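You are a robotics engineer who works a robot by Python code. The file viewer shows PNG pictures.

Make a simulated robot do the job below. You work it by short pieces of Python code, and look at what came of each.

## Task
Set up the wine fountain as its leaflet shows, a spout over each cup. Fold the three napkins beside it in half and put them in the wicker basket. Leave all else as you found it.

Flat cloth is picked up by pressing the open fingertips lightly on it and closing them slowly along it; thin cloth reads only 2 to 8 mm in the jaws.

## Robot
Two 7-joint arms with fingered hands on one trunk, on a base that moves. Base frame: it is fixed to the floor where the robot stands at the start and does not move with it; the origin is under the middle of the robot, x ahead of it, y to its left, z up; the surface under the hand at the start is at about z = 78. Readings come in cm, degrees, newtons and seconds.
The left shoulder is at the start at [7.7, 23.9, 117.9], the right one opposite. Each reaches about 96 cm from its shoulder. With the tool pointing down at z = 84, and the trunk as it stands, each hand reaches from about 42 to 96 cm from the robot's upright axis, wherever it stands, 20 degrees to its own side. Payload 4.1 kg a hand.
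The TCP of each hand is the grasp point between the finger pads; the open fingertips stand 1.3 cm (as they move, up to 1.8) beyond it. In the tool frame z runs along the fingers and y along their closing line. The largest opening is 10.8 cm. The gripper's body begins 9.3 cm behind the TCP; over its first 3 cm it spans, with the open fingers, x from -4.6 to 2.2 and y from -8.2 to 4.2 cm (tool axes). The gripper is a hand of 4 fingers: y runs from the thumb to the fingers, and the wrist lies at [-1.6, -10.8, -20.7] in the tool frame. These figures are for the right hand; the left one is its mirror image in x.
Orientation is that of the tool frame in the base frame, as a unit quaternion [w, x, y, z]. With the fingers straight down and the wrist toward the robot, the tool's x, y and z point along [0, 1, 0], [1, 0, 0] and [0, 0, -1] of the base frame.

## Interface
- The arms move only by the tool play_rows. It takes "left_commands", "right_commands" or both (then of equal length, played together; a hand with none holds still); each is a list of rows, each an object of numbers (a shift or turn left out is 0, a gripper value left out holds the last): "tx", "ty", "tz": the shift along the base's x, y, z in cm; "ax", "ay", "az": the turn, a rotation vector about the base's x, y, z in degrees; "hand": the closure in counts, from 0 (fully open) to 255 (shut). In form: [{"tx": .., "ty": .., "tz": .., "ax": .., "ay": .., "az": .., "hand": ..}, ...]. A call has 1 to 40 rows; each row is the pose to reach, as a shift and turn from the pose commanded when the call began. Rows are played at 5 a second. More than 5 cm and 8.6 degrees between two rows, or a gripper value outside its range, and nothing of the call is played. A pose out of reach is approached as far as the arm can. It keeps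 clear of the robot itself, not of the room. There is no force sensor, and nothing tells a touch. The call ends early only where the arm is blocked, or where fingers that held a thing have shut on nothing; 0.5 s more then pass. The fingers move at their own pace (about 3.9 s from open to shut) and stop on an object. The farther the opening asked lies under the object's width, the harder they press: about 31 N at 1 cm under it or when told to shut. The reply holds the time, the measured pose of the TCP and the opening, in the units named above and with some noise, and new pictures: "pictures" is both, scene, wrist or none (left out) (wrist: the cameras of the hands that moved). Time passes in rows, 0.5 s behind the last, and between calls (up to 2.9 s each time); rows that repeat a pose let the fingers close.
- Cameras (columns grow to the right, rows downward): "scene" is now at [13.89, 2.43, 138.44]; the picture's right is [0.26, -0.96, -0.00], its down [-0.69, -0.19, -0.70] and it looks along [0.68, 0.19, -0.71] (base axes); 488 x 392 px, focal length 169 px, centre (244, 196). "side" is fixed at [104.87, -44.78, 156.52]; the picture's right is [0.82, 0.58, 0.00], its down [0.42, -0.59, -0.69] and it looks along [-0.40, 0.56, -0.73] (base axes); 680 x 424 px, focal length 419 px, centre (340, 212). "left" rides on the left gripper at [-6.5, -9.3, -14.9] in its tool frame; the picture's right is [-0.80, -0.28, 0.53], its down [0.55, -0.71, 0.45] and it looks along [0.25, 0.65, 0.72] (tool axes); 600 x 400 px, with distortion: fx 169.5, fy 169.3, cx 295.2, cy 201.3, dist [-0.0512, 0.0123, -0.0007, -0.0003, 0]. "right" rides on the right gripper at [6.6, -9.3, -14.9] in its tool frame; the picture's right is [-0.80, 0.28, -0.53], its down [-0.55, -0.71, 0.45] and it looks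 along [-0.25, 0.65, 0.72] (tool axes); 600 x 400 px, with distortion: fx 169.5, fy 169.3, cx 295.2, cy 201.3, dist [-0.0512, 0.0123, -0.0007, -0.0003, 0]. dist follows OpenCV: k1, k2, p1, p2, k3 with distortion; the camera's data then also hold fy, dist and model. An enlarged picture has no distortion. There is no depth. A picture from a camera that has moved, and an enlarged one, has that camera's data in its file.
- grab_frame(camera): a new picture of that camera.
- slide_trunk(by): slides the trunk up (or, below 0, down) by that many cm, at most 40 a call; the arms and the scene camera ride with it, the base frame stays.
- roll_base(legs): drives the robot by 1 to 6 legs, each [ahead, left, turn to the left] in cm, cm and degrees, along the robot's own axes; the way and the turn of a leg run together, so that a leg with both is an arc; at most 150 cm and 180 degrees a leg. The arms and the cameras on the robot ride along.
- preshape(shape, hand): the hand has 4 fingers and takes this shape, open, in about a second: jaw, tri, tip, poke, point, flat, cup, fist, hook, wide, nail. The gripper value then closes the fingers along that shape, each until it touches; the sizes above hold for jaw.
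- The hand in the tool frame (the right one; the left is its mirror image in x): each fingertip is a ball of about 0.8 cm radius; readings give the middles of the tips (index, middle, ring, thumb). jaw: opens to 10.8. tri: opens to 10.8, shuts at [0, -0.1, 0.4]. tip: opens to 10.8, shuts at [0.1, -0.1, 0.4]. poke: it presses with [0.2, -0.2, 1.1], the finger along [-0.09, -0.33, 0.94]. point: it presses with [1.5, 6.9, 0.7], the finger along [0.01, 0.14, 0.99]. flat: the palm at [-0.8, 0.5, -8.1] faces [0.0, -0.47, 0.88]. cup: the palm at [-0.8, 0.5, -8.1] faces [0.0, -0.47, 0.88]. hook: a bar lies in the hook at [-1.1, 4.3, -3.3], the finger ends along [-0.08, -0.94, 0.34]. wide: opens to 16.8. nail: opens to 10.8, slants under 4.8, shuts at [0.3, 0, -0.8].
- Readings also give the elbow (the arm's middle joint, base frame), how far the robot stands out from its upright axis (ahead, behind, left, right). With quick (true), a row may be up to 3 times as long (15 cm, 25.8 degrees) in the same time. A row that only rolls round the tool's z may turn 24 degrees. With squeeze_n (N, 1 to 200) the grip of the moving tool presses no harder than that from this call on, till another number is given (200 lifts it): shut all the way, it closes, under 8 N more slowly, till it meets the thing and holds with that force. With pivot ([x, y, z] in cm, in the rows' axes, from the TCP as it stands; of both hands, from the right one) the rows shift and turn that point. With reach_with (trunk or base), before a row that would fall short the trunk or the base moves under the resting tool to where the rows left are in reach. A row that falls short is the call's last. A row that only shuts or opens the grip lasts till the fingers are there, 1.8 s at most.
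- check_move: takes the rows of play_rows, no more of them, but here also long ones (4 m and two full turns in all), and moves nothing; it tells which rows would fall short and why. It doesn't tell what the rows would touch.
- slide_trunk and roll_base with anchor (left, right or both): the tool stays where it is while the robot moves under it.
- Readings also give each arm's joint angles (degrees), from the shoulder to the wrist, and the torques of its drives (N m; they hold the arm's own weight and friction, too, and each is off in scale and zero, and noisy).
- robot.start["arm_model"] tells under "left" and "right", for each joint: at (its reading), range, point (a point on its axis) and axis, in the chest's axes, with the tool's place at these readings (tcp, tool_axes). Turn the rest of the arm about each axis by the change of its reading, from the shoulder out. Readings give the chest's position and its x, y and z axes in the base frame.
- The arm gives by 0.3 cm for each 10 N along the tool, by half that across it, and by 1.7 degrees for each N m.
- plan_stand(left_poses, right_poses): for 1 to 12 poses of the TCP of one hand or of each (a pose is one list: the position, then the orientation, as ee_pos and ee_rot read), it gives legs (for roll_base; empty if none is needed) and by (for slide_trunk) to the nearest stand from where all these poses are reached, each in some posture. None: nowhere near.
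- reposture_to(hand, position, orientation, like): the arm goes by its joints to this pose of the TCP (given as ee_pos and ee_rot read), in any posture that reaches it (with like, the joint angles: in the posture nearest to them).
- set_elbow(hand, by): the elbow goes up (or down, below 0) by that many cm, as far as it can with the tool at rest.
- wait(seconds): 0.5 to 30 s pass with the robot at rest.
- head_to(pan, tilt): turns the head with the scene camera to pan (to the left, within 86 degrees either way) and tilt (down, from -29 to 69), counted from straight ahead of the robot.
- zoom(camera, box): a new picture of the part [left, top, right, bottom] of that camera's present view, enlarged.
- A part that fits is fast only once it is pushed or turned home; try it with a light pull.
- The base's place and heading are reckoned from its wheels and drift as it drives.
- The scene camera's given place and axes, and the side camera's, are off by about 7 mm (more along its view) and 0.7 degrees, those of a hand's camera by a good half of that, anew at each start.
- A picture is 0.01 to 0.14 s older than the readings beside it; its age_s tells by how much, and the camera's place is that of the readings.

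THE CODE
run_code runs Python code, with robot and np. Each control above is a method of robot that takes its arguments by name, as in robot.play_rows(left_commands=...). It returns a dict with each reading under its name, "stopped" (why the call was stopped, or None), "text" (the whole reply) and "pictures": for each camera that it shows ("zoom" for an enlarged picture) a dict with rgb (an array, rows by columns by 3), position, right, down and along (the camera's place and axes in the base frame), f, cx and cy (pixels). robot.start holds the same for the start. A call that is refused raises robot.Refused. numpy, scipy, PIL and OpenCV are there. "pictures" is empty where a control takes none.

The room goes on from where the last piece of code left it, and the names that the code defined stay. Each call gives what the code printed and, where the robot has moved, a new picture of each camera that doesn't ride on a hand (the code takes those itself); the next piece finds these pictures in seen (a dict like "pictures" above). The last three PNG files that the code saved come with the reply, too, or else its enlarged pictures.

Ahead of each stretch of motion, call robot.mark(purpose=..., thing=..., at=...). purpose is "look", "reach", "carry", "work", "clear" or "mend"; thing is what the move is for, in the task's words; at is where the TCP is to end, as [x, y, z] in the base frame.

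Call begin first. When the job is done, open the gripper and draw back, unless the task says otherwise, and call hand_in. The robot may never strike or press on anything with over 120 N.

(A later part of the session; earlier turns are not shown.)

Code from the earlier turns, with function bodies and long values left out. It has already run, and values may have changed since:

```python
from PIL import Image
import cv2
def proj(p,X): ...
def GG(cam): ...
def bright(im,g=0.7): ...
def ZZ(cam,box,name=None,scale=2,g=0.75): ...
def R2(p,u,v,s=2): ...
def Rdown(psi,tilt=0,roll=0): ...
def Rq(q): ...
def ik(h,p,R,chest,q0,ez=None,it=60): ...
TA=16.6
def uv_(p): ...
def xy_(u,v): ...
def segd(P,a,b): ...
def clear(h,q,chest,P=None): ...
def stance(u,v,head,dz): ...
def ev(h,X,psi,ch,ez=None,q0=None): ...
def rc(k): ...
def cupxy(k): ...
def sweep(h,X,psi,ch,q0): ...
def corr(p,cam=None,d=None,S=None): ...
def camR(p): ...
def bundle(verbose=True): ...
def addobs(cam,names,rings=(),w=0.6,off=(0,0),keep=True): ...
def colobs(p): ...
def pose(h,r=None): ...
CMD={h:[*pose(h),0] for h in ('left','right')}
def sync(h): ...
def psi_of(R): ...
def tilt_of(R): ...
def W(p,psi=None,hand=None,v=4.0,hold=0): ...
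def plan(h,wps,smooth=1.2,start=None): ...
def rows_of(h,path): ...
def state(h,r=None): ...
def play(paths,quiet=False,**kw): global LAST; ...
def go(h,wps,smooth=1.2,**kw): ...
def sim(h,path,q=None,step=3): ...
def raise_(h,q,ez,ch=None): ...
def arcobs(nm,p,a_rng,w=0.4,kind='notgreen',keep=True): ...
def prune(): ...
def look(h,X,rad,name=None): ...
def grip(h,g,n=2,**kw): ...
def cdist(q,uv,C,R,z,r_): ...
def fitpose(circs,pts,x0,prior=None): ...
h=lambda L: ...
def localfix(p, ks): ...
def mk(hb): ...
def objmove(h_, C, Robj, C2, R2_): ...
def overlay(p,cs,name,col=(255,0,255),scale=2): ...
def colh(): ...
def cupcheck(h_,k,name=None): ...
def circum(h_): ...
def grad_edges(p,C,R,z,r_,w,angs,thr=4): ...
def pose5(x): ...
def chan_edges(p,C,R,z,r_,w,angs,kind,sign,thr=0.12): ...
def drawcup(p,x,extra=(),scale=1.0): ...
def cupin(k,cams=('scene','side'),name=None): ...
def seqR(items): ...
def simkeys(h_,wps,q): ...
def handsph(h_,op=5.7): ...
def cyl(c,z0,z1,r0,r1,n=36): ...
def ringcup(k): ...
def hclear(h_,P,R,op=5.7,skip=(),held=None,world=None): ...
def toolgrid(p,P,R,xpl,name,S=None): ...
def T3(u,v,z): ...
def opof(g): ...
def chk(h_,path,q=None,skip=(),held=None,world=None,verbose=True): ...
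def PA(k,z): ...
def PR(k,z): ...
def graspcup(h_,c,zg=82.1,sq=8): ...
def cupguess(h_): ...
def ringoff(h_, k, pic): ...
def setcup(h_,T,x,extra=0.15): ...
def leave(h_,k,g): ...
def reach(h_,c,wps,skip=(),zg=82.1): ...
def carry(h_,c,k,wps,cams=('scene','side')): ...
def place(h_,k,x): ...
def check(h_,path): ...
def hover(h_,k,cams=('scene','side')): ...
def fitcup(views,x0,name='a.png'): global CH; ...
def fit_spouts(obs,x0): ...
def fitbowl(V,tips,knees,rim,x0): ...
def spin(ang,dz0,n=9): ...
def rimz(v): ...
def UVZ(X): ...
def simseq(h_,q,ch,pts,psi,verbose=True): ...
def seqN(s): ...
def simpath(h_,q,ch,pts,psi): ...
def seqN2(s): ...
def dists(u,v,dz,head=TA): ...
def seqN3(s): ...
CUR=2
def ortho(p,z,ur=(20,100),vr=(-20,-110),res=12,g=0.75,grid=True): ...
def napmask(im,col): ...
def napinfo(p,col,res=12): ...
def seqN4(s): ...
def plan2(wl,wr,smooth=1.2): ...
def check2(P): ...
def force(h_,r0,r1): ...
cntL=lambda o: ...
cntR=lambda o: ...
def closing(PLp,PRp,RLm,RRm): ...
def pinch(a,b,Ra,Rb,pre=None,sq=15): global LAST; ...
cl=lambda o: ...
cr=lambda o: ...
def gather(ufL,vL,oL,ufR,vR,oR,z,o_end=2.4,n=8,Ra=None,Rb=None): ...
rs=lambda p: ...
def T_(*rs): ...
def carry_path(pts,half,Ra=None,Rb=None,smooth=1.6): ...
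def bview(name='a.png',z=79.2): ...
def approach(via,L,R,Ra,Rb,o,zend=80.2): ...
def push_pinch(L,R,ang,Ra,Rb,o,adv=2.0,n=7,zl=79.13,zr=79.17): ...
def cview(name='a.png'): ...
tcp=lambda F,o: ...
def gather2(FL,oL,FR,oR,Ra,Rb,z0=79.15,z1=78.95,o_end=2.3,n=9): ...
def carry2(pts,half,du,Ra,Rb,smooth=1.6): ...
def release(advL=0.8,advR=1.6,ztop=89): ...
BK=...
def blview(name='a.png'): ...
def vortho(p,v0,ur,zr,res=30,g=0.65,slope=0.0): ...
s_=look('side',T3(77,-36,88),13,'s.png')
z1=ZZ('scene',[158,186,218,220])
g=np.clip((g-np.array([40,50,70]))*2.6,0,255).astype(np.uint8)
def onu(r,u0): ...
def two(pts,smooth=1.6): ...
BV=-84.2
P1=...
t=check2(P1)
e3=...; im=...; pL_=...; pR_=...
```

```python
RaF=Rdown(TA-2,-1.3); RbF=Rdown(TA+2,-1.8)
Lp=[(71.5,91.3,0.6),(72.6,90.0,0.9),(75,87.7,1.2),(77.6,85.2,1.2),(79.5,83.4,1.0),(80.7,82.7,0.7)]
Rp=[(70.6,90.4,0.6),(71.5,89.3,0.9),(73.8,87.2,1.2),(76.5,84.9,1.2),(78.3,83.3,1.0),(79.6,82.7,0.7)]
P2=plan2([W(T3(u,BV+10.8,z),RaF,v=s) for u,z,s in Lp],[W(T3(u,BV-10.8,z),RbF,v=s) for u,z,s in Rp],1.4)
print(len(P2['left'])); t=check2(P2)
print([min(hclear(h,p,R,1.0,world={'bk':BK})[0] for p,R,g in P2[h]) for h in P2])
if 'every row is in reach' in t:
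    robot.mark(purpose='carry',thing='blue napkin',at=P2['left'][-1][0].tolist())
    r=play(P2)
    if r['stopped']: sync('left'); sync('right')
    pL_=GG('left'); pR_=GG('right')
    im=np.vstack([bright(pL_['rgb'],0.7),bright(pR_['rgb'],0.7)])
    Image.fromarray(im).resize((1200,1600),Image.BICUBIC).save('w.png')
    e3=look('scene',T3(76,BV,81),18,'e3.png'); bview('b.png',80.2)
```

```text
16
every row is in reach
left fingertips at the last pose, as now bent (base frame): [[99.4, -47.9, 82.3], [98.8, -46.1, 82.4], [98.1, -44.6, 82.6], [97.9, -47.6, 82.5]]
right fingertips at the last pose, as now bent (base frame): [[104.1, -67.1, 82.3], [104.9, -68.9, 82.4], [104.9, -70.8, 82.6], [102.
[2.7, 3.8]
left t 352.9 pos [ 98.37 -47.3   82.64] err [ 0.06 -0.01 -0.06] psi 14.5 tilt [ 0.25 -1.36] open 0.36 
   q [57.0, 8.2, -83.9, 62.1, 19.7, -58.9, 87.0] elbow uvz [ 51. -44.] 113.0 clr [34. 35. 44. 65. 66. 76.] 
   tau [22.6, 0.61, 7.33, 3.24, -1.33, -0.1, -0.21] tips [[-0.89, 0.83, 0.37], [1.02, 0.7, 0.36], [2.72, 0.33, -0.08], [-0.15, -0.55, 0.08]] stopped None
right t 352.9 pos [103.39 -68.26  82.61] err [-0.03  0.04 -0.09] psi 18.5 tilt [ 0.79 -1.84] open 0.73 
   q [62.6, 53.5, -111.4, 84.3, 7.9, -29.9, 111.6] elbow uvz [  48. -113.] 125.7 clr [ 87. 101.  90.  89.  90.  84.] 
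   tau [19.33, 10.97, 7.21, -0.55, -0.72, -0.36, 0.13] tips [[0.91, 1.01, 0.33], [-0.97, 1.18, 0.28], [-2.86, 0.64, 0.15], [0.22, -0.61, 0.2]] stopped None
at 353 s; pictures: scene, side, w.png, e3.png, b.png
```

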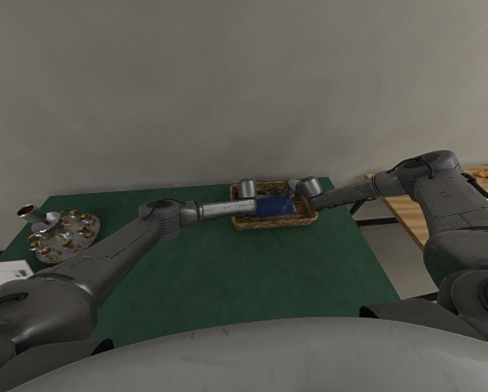

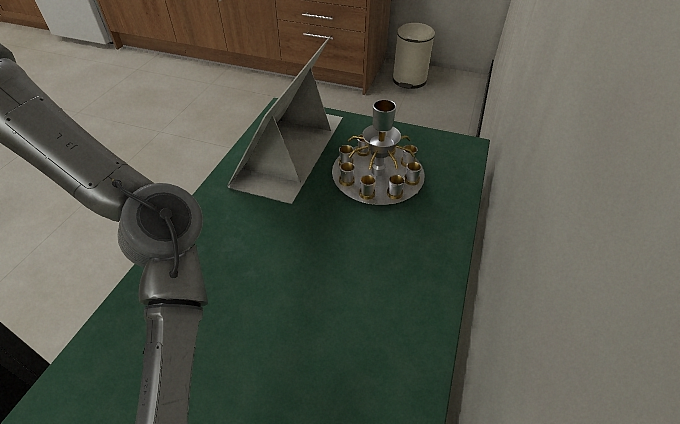

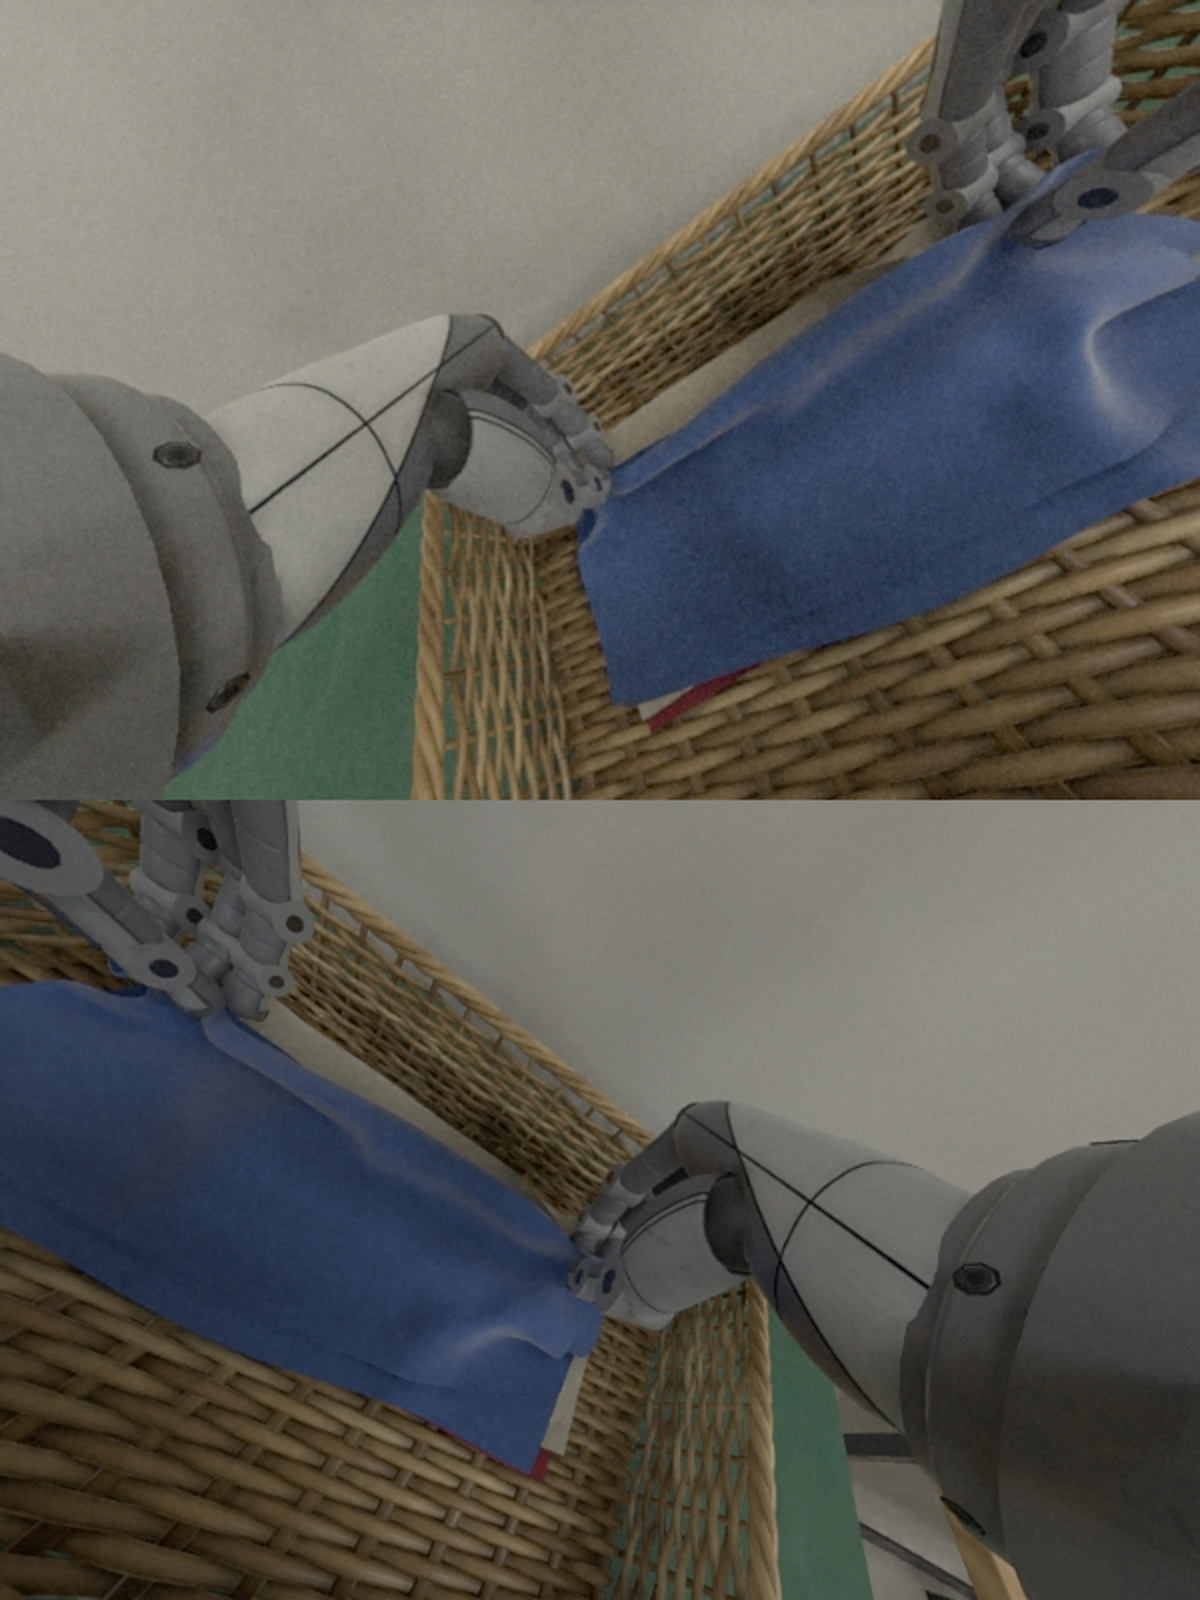

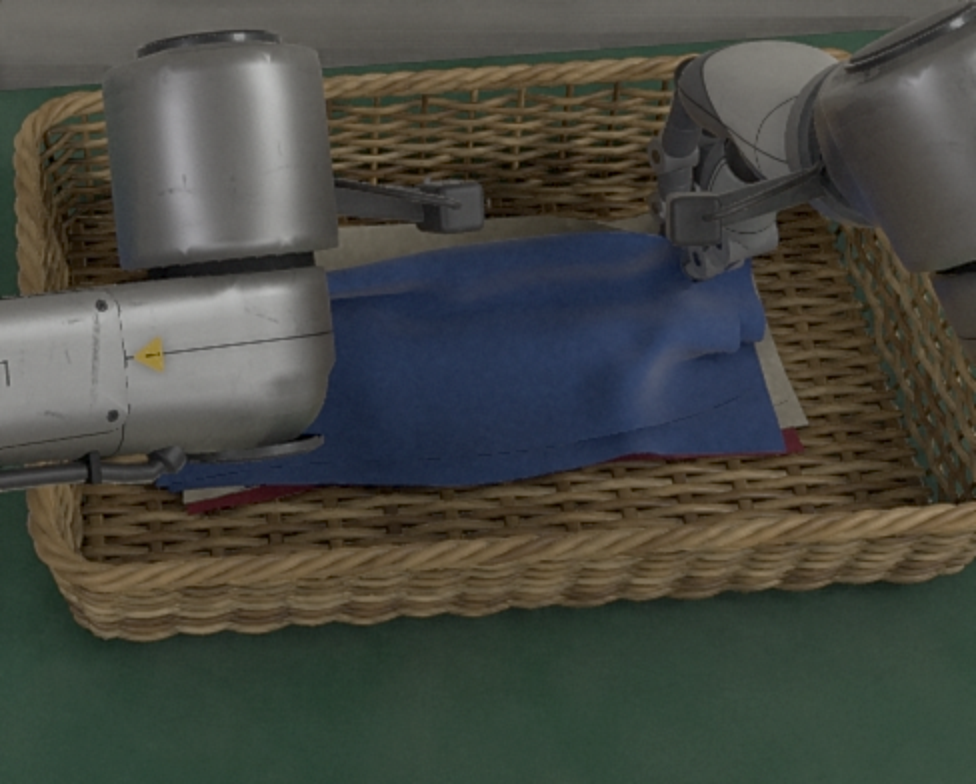

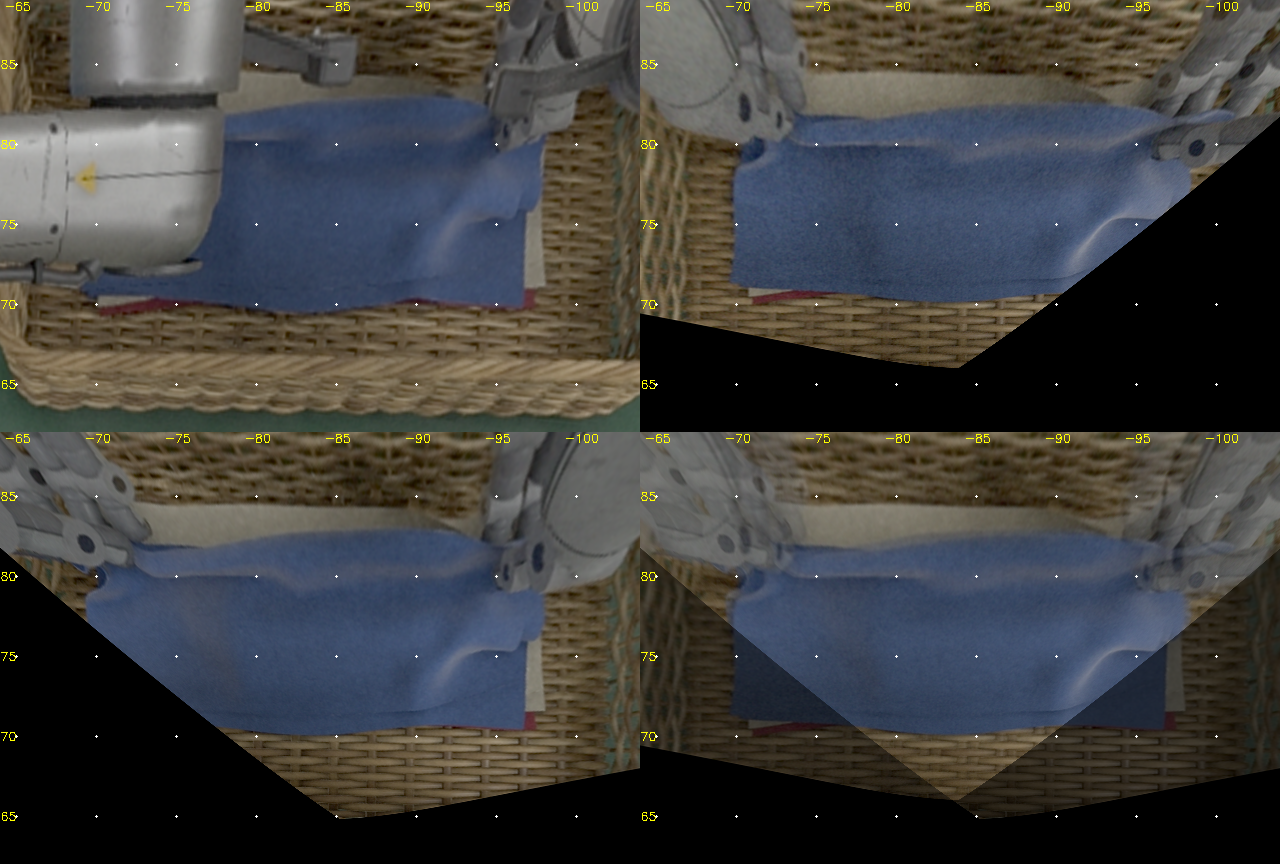

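```python
def enh(p,name,s=2,lo=None):
    im=bright(p['rgb'],0.6).astype(float); 
    g=cv2.GaussianBlur(im,(0,0),0.8); bl=cv2.GaussianBlur(im,(0,0),8)
    g=np.clip(g+1.5*(g-bl),0,255).astype(np.uint8)
    Image.fromarray(g).resize((int(g.shape[1]*s),int(g.shape[0]*s)),Image.BICUBIC).save(name)
c1=look('right',T3(75,-95,80.5),7); enh(c1,'c1.png')
c2=look('scene',T3(75,-94,80.5),7); enh(c2,'c2.png')
c3=ZZ('left',[450,60,600,260]); enh(c3,'c3.png')
```

```text
at 353 s; pictures: c1.png, c2.png, c3.png
```

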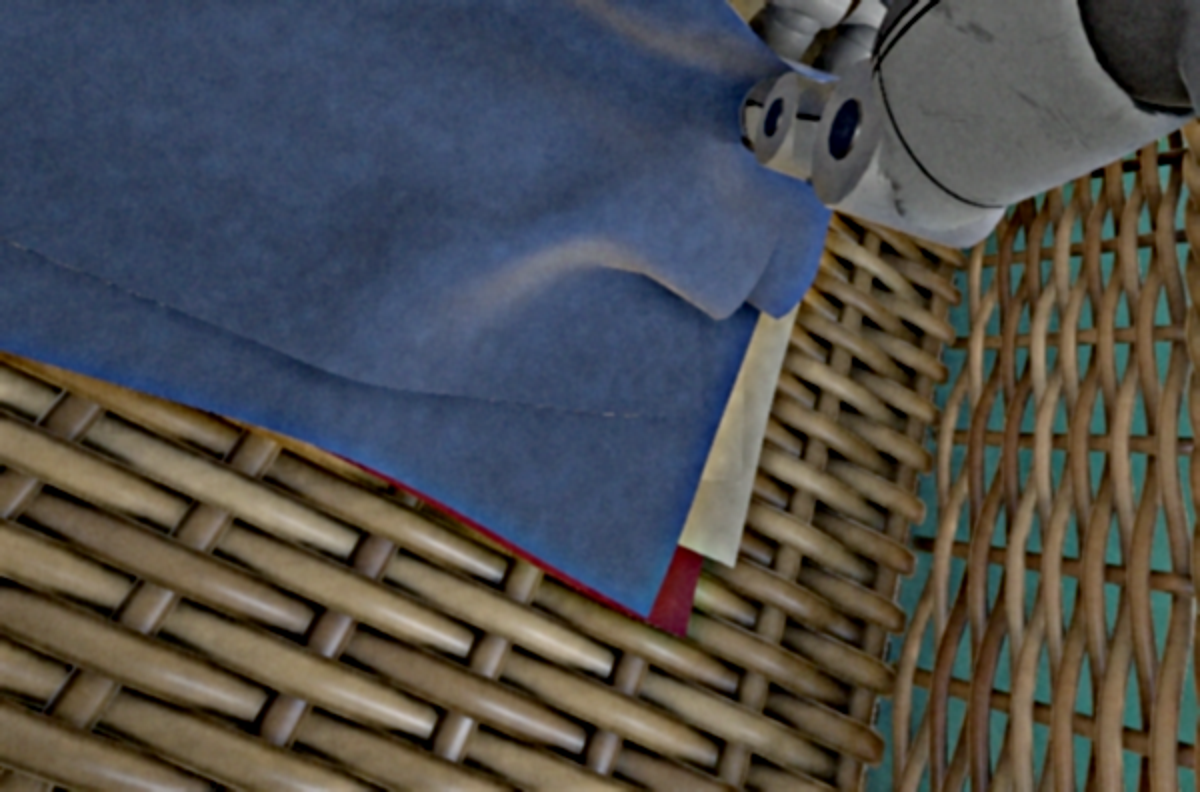

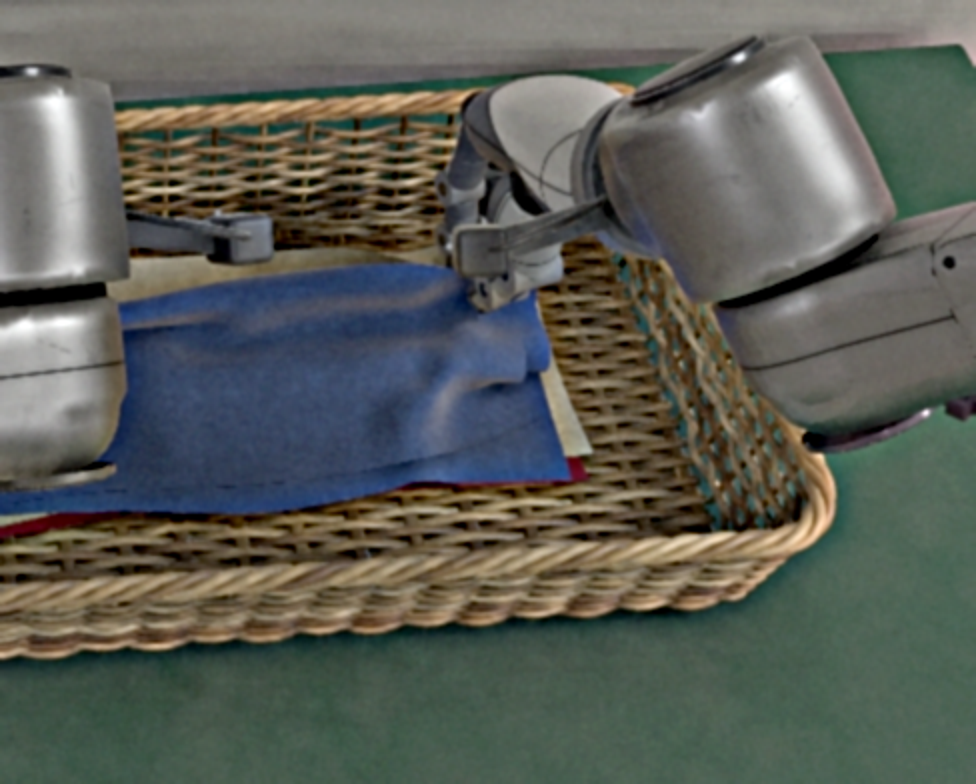

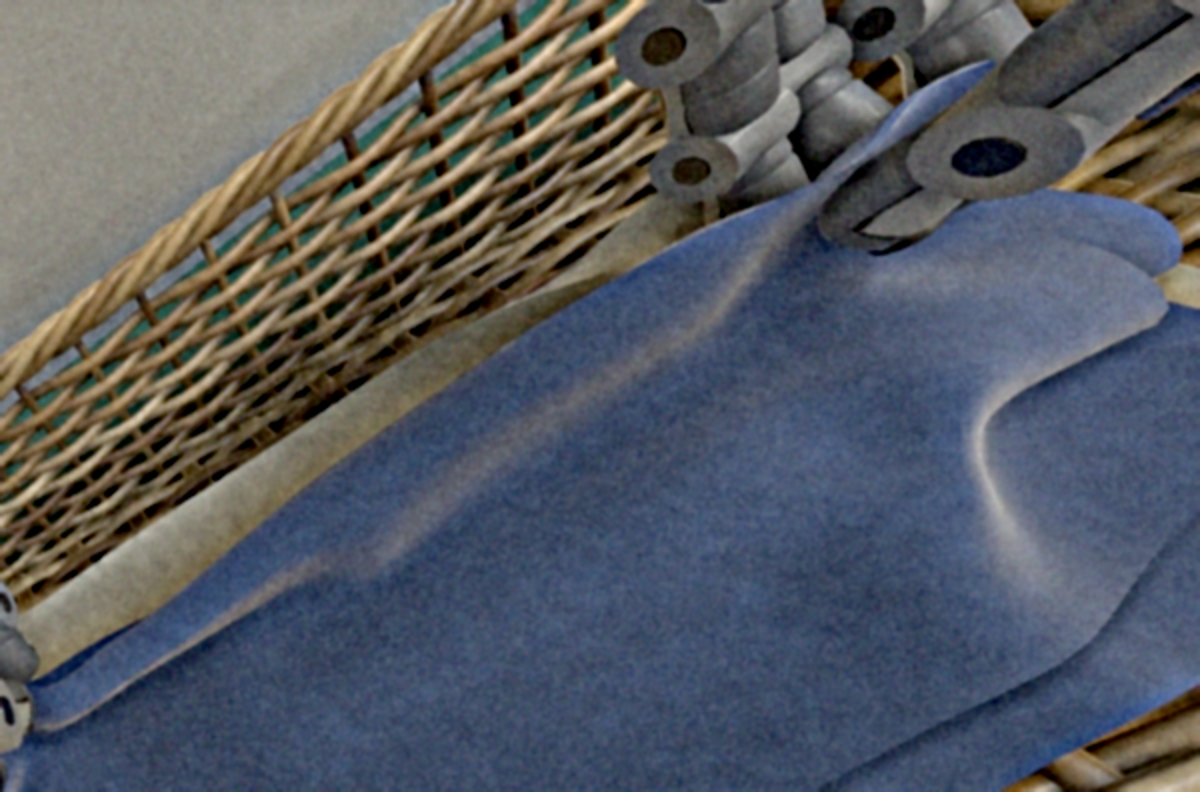

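```python
Lp=[(79.5,85.4,1.2,10.8),(76.8,89,1.4,10.8),(74.8,91.2,1.2,10.8),(71.6,91.3,1.0,10.7)]
Rp=[(78.6,85.2,1.2,10.8),(76,88.7,1.4,10.8),(73.8,90.6,1.2,10.8),(68.8,90.5,1.0,10.7)]
P3=plan2([W(T3(u,BV+h,z),RaF,v=s) for u,z,s,h in Lp],[W(T3(u,BV-h,z),RbF,v=s) for u,z,s,h in Rp],1.4)
print(len(P3['left'])); t=check2(P3)
if 'every row is in reach' in t:
    robot.mark(purpose='mend',thing='blue napkin',at=P3['right'][-1][0].tolist())
    r=play(P3)
    if r['stopped']: sync('left'); sync('right')
    pL_=GG('left'); pR_=GG('right'); pL_['st']=pR_['st']=CUR
    im=np.vstack([bright(pL_['rgb'],0.7),bright(pR_['rgb'],0.7)])
    Image.fromarray(im).resize((1200,1600),Image.BICUBIC).save('w.png')
    e3=look('scene',T3(72,BV,83),18,'e3.png'); bview('b.png',79.9)
```

```text
15
every row is in reach
left fingertips at the last pose, as now bent (base frame): [[90.7, -50.6, 90.9], [90.1, -48.8, 91.0], [89.4, -47.3, 91.2], [89.2, -50.3, 91.1]]
right fingertips at the last pose, as now bent (base frame): [[93.7, -70.1, 90.1], [94.5, -71.8, 90.2], [94.5, -73.7, 90.4], [92.4, -
left t 356.4 pos [ 89.65 -49.95  91.25] err [ 0.04  0.03 -0.05] psi 14.5 tilt [ 0.25 -1.36] open 0.36 
   q [56.3, 17.0, -81.3, 93.9, 17.8, -81.6, 92.1] elbow uvz [ 51. -38.] 114.0 clr [29. 29. 41. 63. 64. 74.] 
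   tau [21.33, 0.63, 9.08, 3.96, -1.41, -0.05, -0.3] tips [[-0.89, 0.83, 0.37], [1.02, 0.7, 0.36], [2.72, 0.33, -0.08], [-0.15, -0.55, 0.08]] stopped None
right t 356.4 pos [ 93.01 -71.27  90.48] err [-0.03  0.02 -0.02] psi 18.5 tilt [ 0.73 -1.94] open 0.73 
   q [65.9, 68.8, -113.7, 114.0, 3.1, -44.7, 113.1] elbow uvz [  43. -119.] 132.2 clr [ 87. 105.  89.  88.  89.  82.] 
   tau [16.37, 8.87, 7.25, 0.78, -0.83, -0.22, 0.05] tips [[0.91, 1.01, 0.33], [-0.97, 1.18, 0.28], [-2.86, 0.64, 0.15], [0.22, -0.61, 0.2]] stopped None
at 357 s; pictures: scene, side, w.png, e3.png, b.png
```

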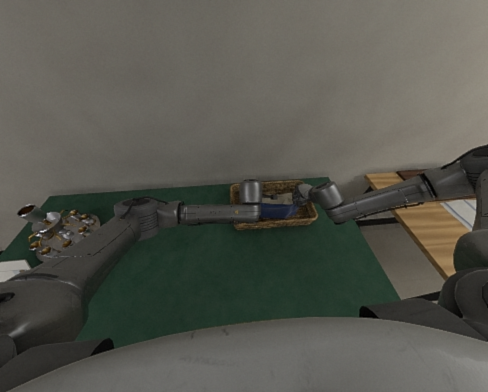

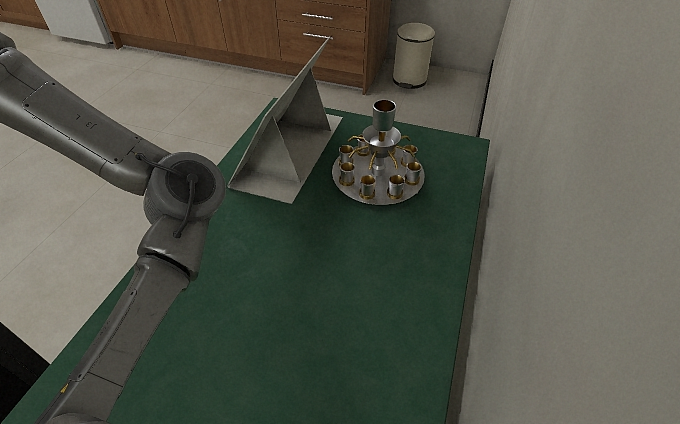

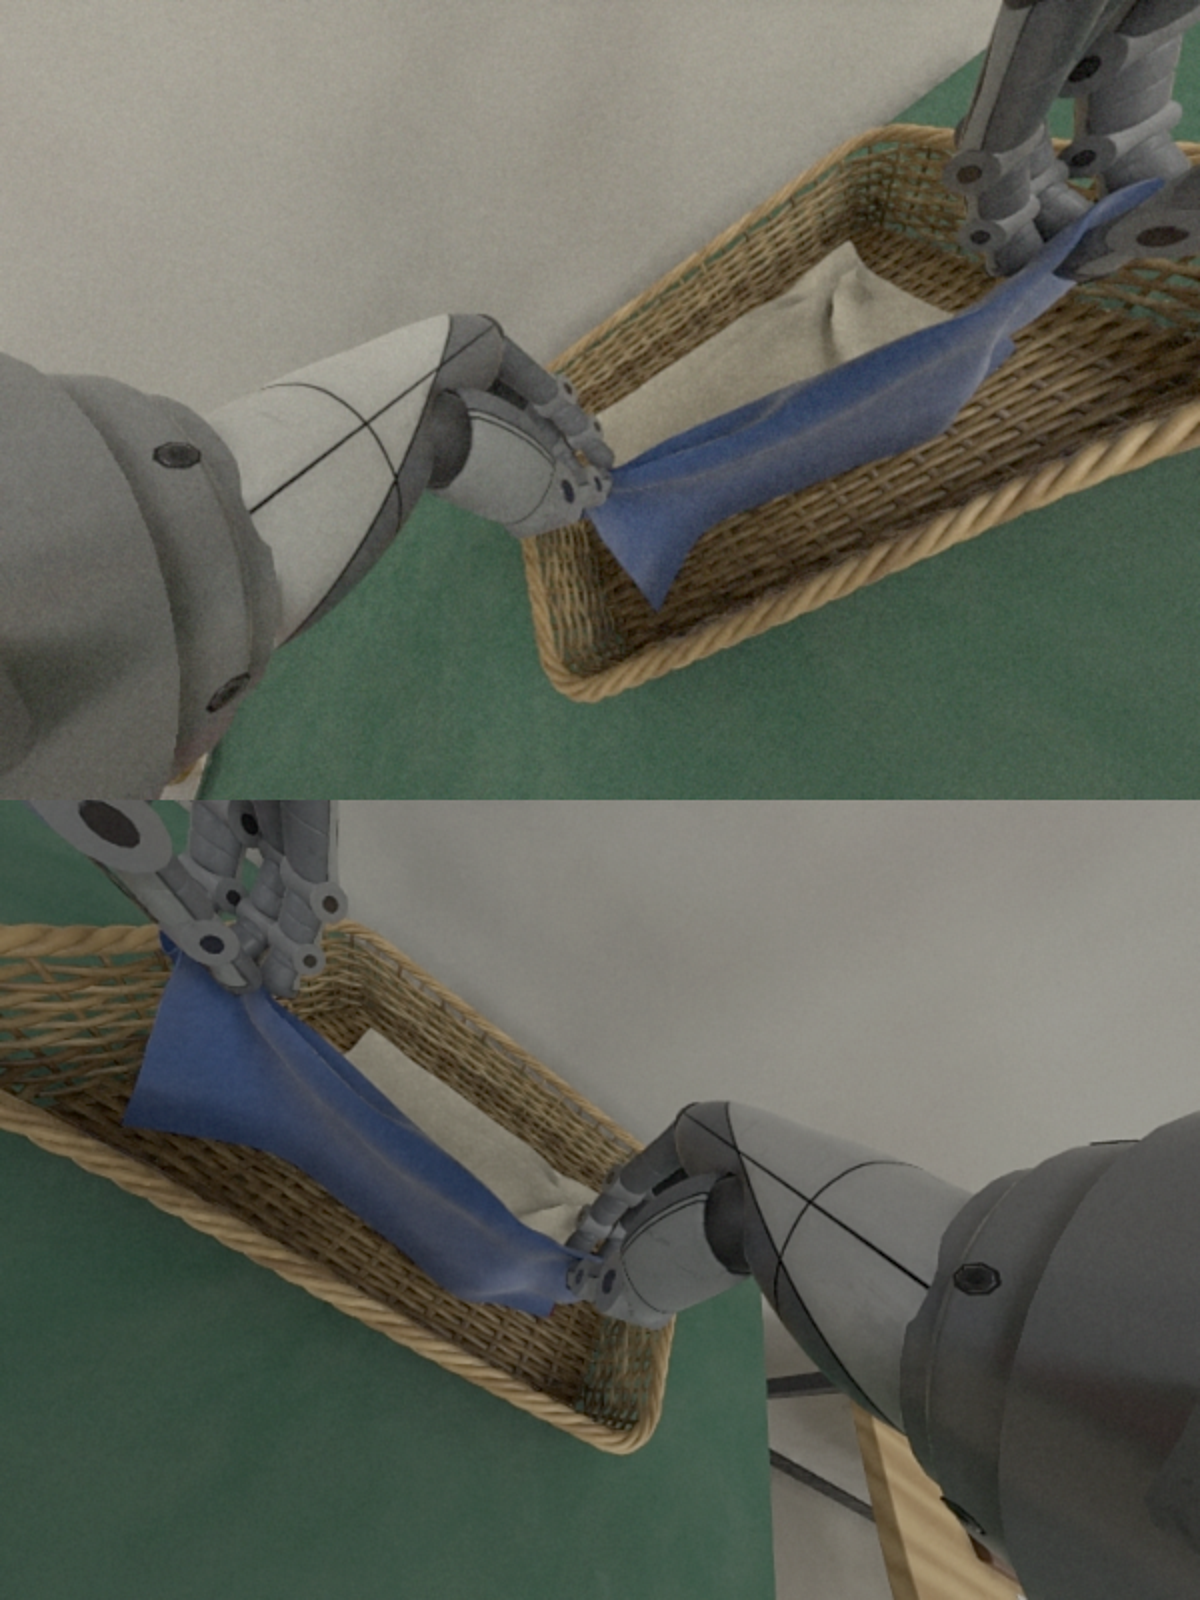

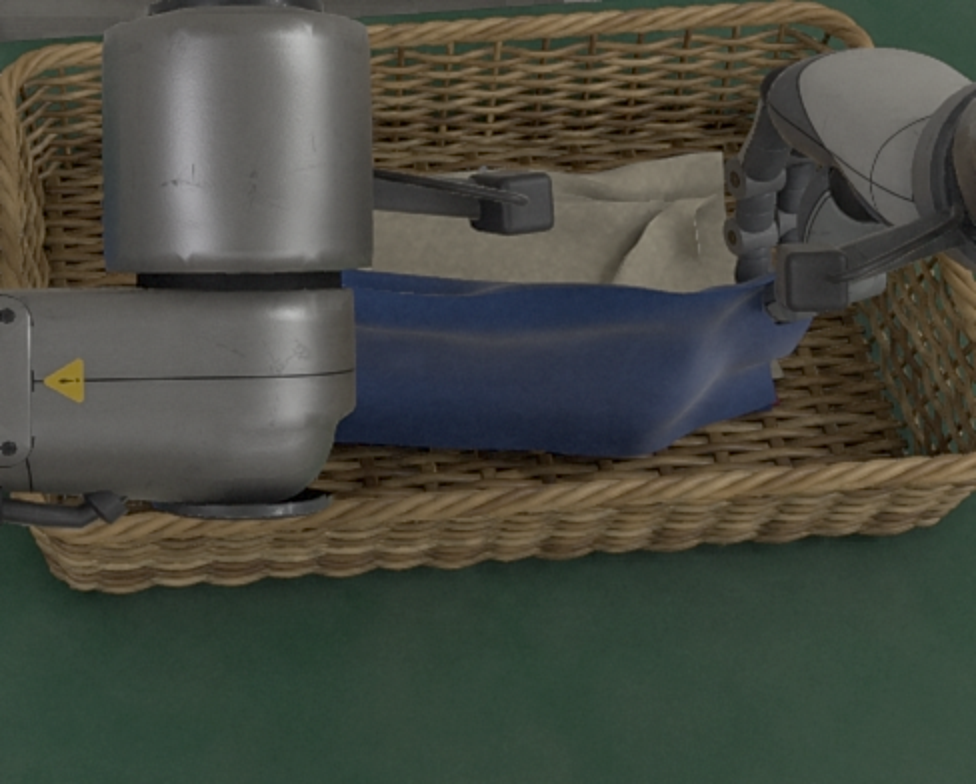

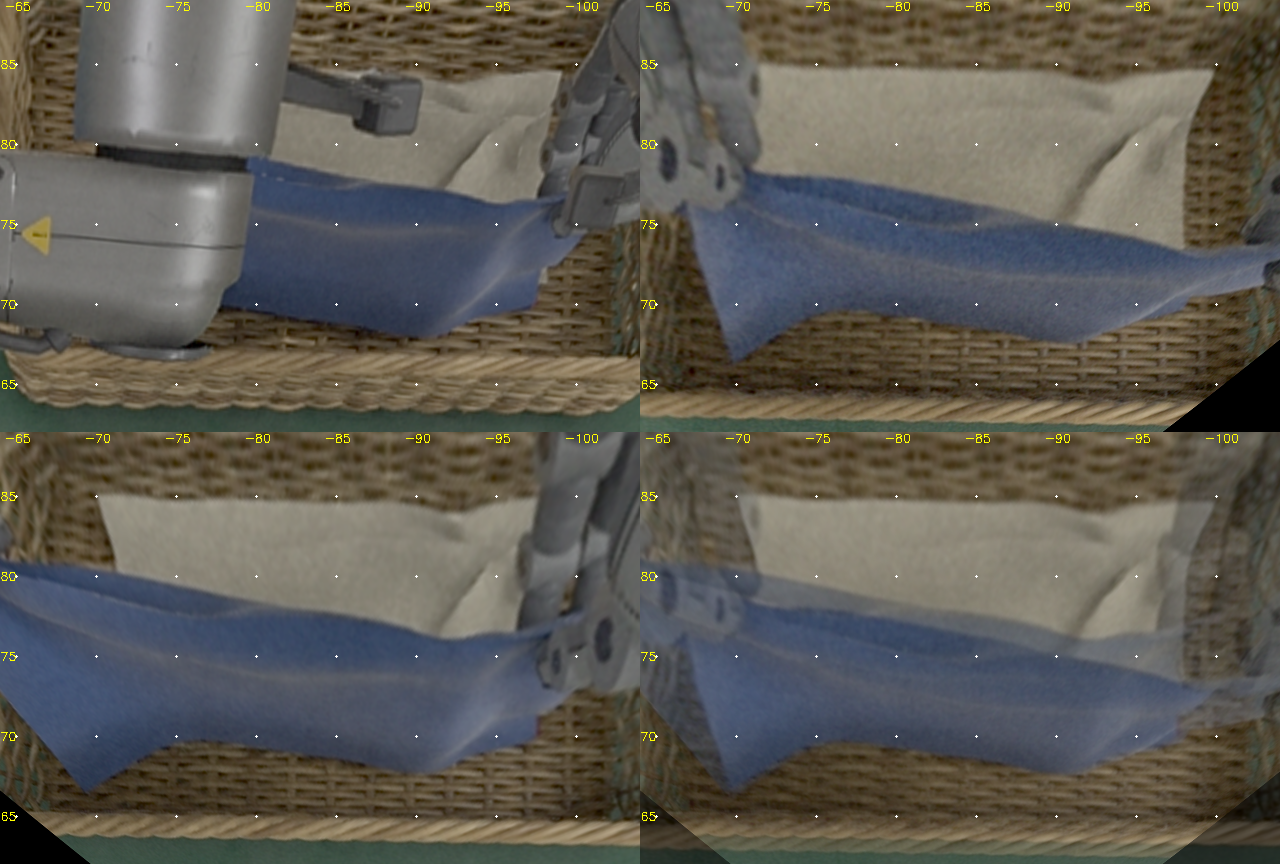

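```python
c1=look('right',T3(71,-96,81),5); enh(c1,'c1.png')
c2=look('scene',T3(71,-95,82),7); enh(c2,'c2.png')
c3=ZZ('left',[450,100,600,220]); c3['st']=CUR; enh(c3,'c3.png')
```

```text
at 357 s; pictures: c1.png, c2.png, c3.png
```

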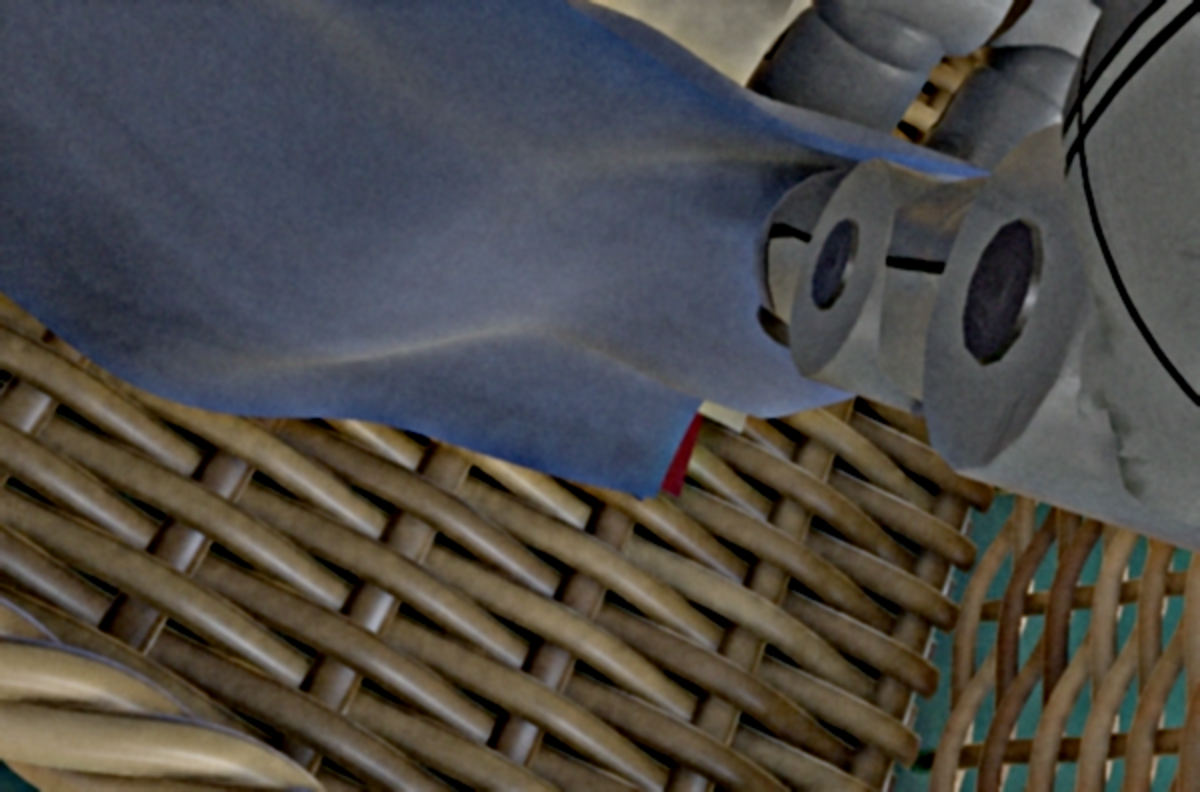

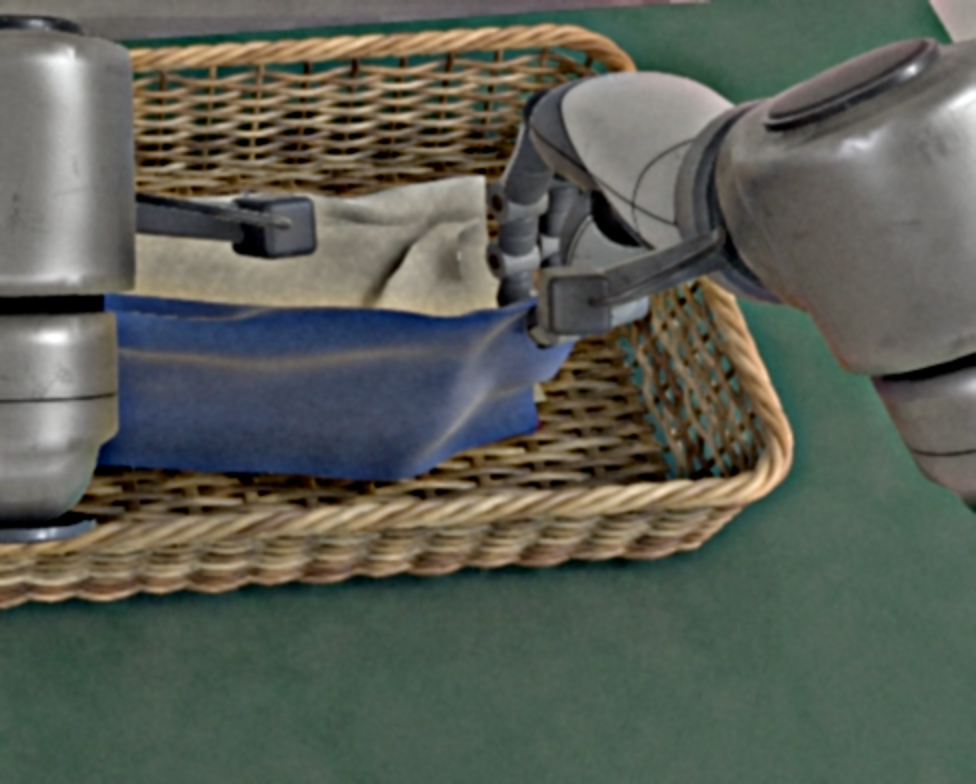

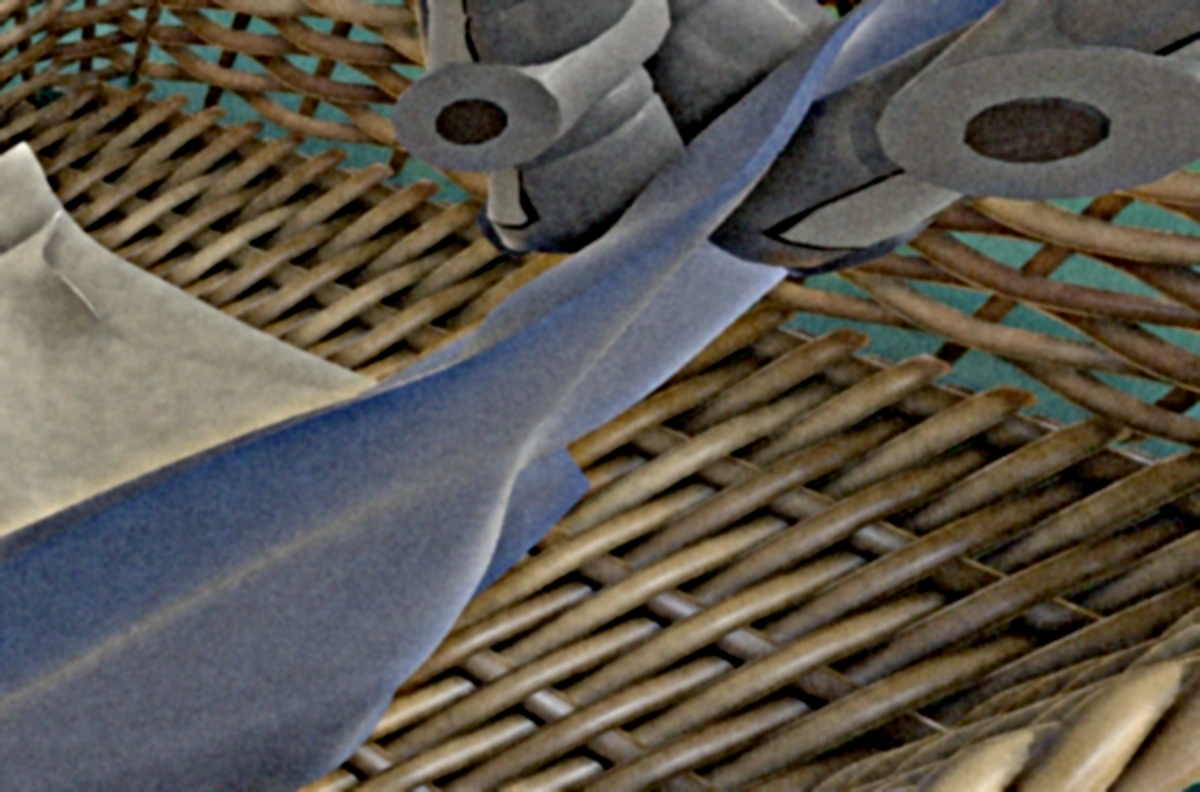

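```python
print('top corner',T_(R2(c1,762,416),R2(c2,541,381)))
print('bottom corner',T_(R2(c1,655,498),R2(c2,537,432),R2(c3,589,486)))
print('notch',T_(R2(c1,540,328),R2(c2,490,395)), T_(R2(c1,540,328),R2(c3,520,462)))
print('belly',T_(R2(c1,200,408),R2(c2,400,478)))
for X in (T3(70.5,-98,81),T3(69.5,-98,81.5),T3(70,-98.3,82.5)):
    print([ (proj(corr(p),X)*2).round(0) for p in (c1,c2,c3)])
```

```text
top corner (array([ 70. , -96.9,  83.4]), array([0.23, 0.23]))
bottom corner (array([ 69.4, -97.1,  80.8]), array([0.09, 0.23, 0.15]))
notch (array([ 68.6, -93.7,  85. ]), array([0.03, 0.03])) (array([ 68.5, -93.6,  85.8]), array([0.23, 0.23]))
belly (array([ 68.6, -91.3,  78.6]), array([0.3, 0.3]))
[array([[740., 458.]]), array([[555., 402.]]), array([[570., 422.]])]
[array([[733., 516.]]), array([[564., 415.]]), array([[649., 434.]])]
[array([[800., 475.]]), array([[573., 392.]]), array([[657., 370.]])]
at 357 s; pictures: none, as the robot has not moved
```

```python
Lp=[(72.7,90.3,0.9,10.75),(74.2,89.1,1.1,10.8),(75.8,87.6,1.2,10.8),(78,85.2,1.2,10.8),(79.7,83.4,1.0,10.8),(80.6,82.7,0.7,10.8)]
Rp=[(70.6,89.8,0.9,10.75),(72.4,88.9,1.1,10.8),(74.3,87.6,1.2,10.8),(77.1,85.1,1.2,10.8),(78.8,83.4,1.0,10.8),(79.5,82.7,0.7,10.8)]
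P4=plan2([W(T3(u,BV+h,z),RaF,v=s) for u,z,s,h in Lp],[W(T3(u,BV-h,z),RbF,v=s) for u,z,s,h in Rp],1.4)
print(len(P4['left'])); t=check2(P4)
if 'every row is in reach' in t:
    robot.mark(purpose='carry',thing='blue napkin',at=P4['right'][-1][0].tolist())
    r=play(P4)
    if r['stopped']: sync('left'); sync('right')
    c1=look('right',T3(75,-93,80.5),8); enh(c1,'c1.png')
    c2=look('left',T3(75,-75,80.5),8); enh(c2,'c2.png')
    bview('b.png',80.2)
```

```text
15
every row is in reach
left fingertips at the last pose, as now bent (base frame): [[99.3, -48.0, 82.3], [98.7, -46.1, 82.4], [98.0, -44.6, 82.6], [97.8, -47.6, 82.5]]
right fingertips at the last pose, as now bent (base frame): [[104.0, -67.1, 82.3], [104.8, -68.9, 82.4], [104.8, -70.8, 82.6], [102.
left t 360.0 pos [ 98.3  -47.33  82.63] err [ 0.09 -0.02 -0.07] psi 14.5 tilt [ 0.25 -1.36] open 0.36 
   q [56.7, 8.2, -83.6, 62.2, 19.4, -59.1, 86.8] elbow uvz [ 51. -44.] 112.8 clr [34. 35. 44. 65. 66. 76.] 
   tau [22.72, 0.07, 6.99, 2.98, -1.35, 0.08, -0.2] tips [[-0.89, 0.83, 0.37], [1.02, 0.7, 0.36], [2.72, 0.33, -0.08], [-0.15, -0.55, 0.08]] stopped None
right t 360.0 pos [103.32 -68.35  82.66] err [-0.01 -0.02 -0.04] psi 18.5 tilt [ 0.73 -1.94] open 0.73 
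   q [62.6, 53.7, -111.3, 84.5, 7.9, -30.0, 111.5] elbow uvz [  48. -113.] 125.8 clr [ 87. 101.  90.  89.  90.  84.] 
   tau [20.01, 10.58, 8.05, -1.22, -0.67, -0.13, -0.09] tips [[0.91, 1.01, 0.33], [-0.97, 1.18, 0.28], [-2.86, 0.64, 0.15], [0.22, -0.61, 0.2]] stopped None
at 360 s; pictures: scene, side, c1.png, c2.png, b.png
```

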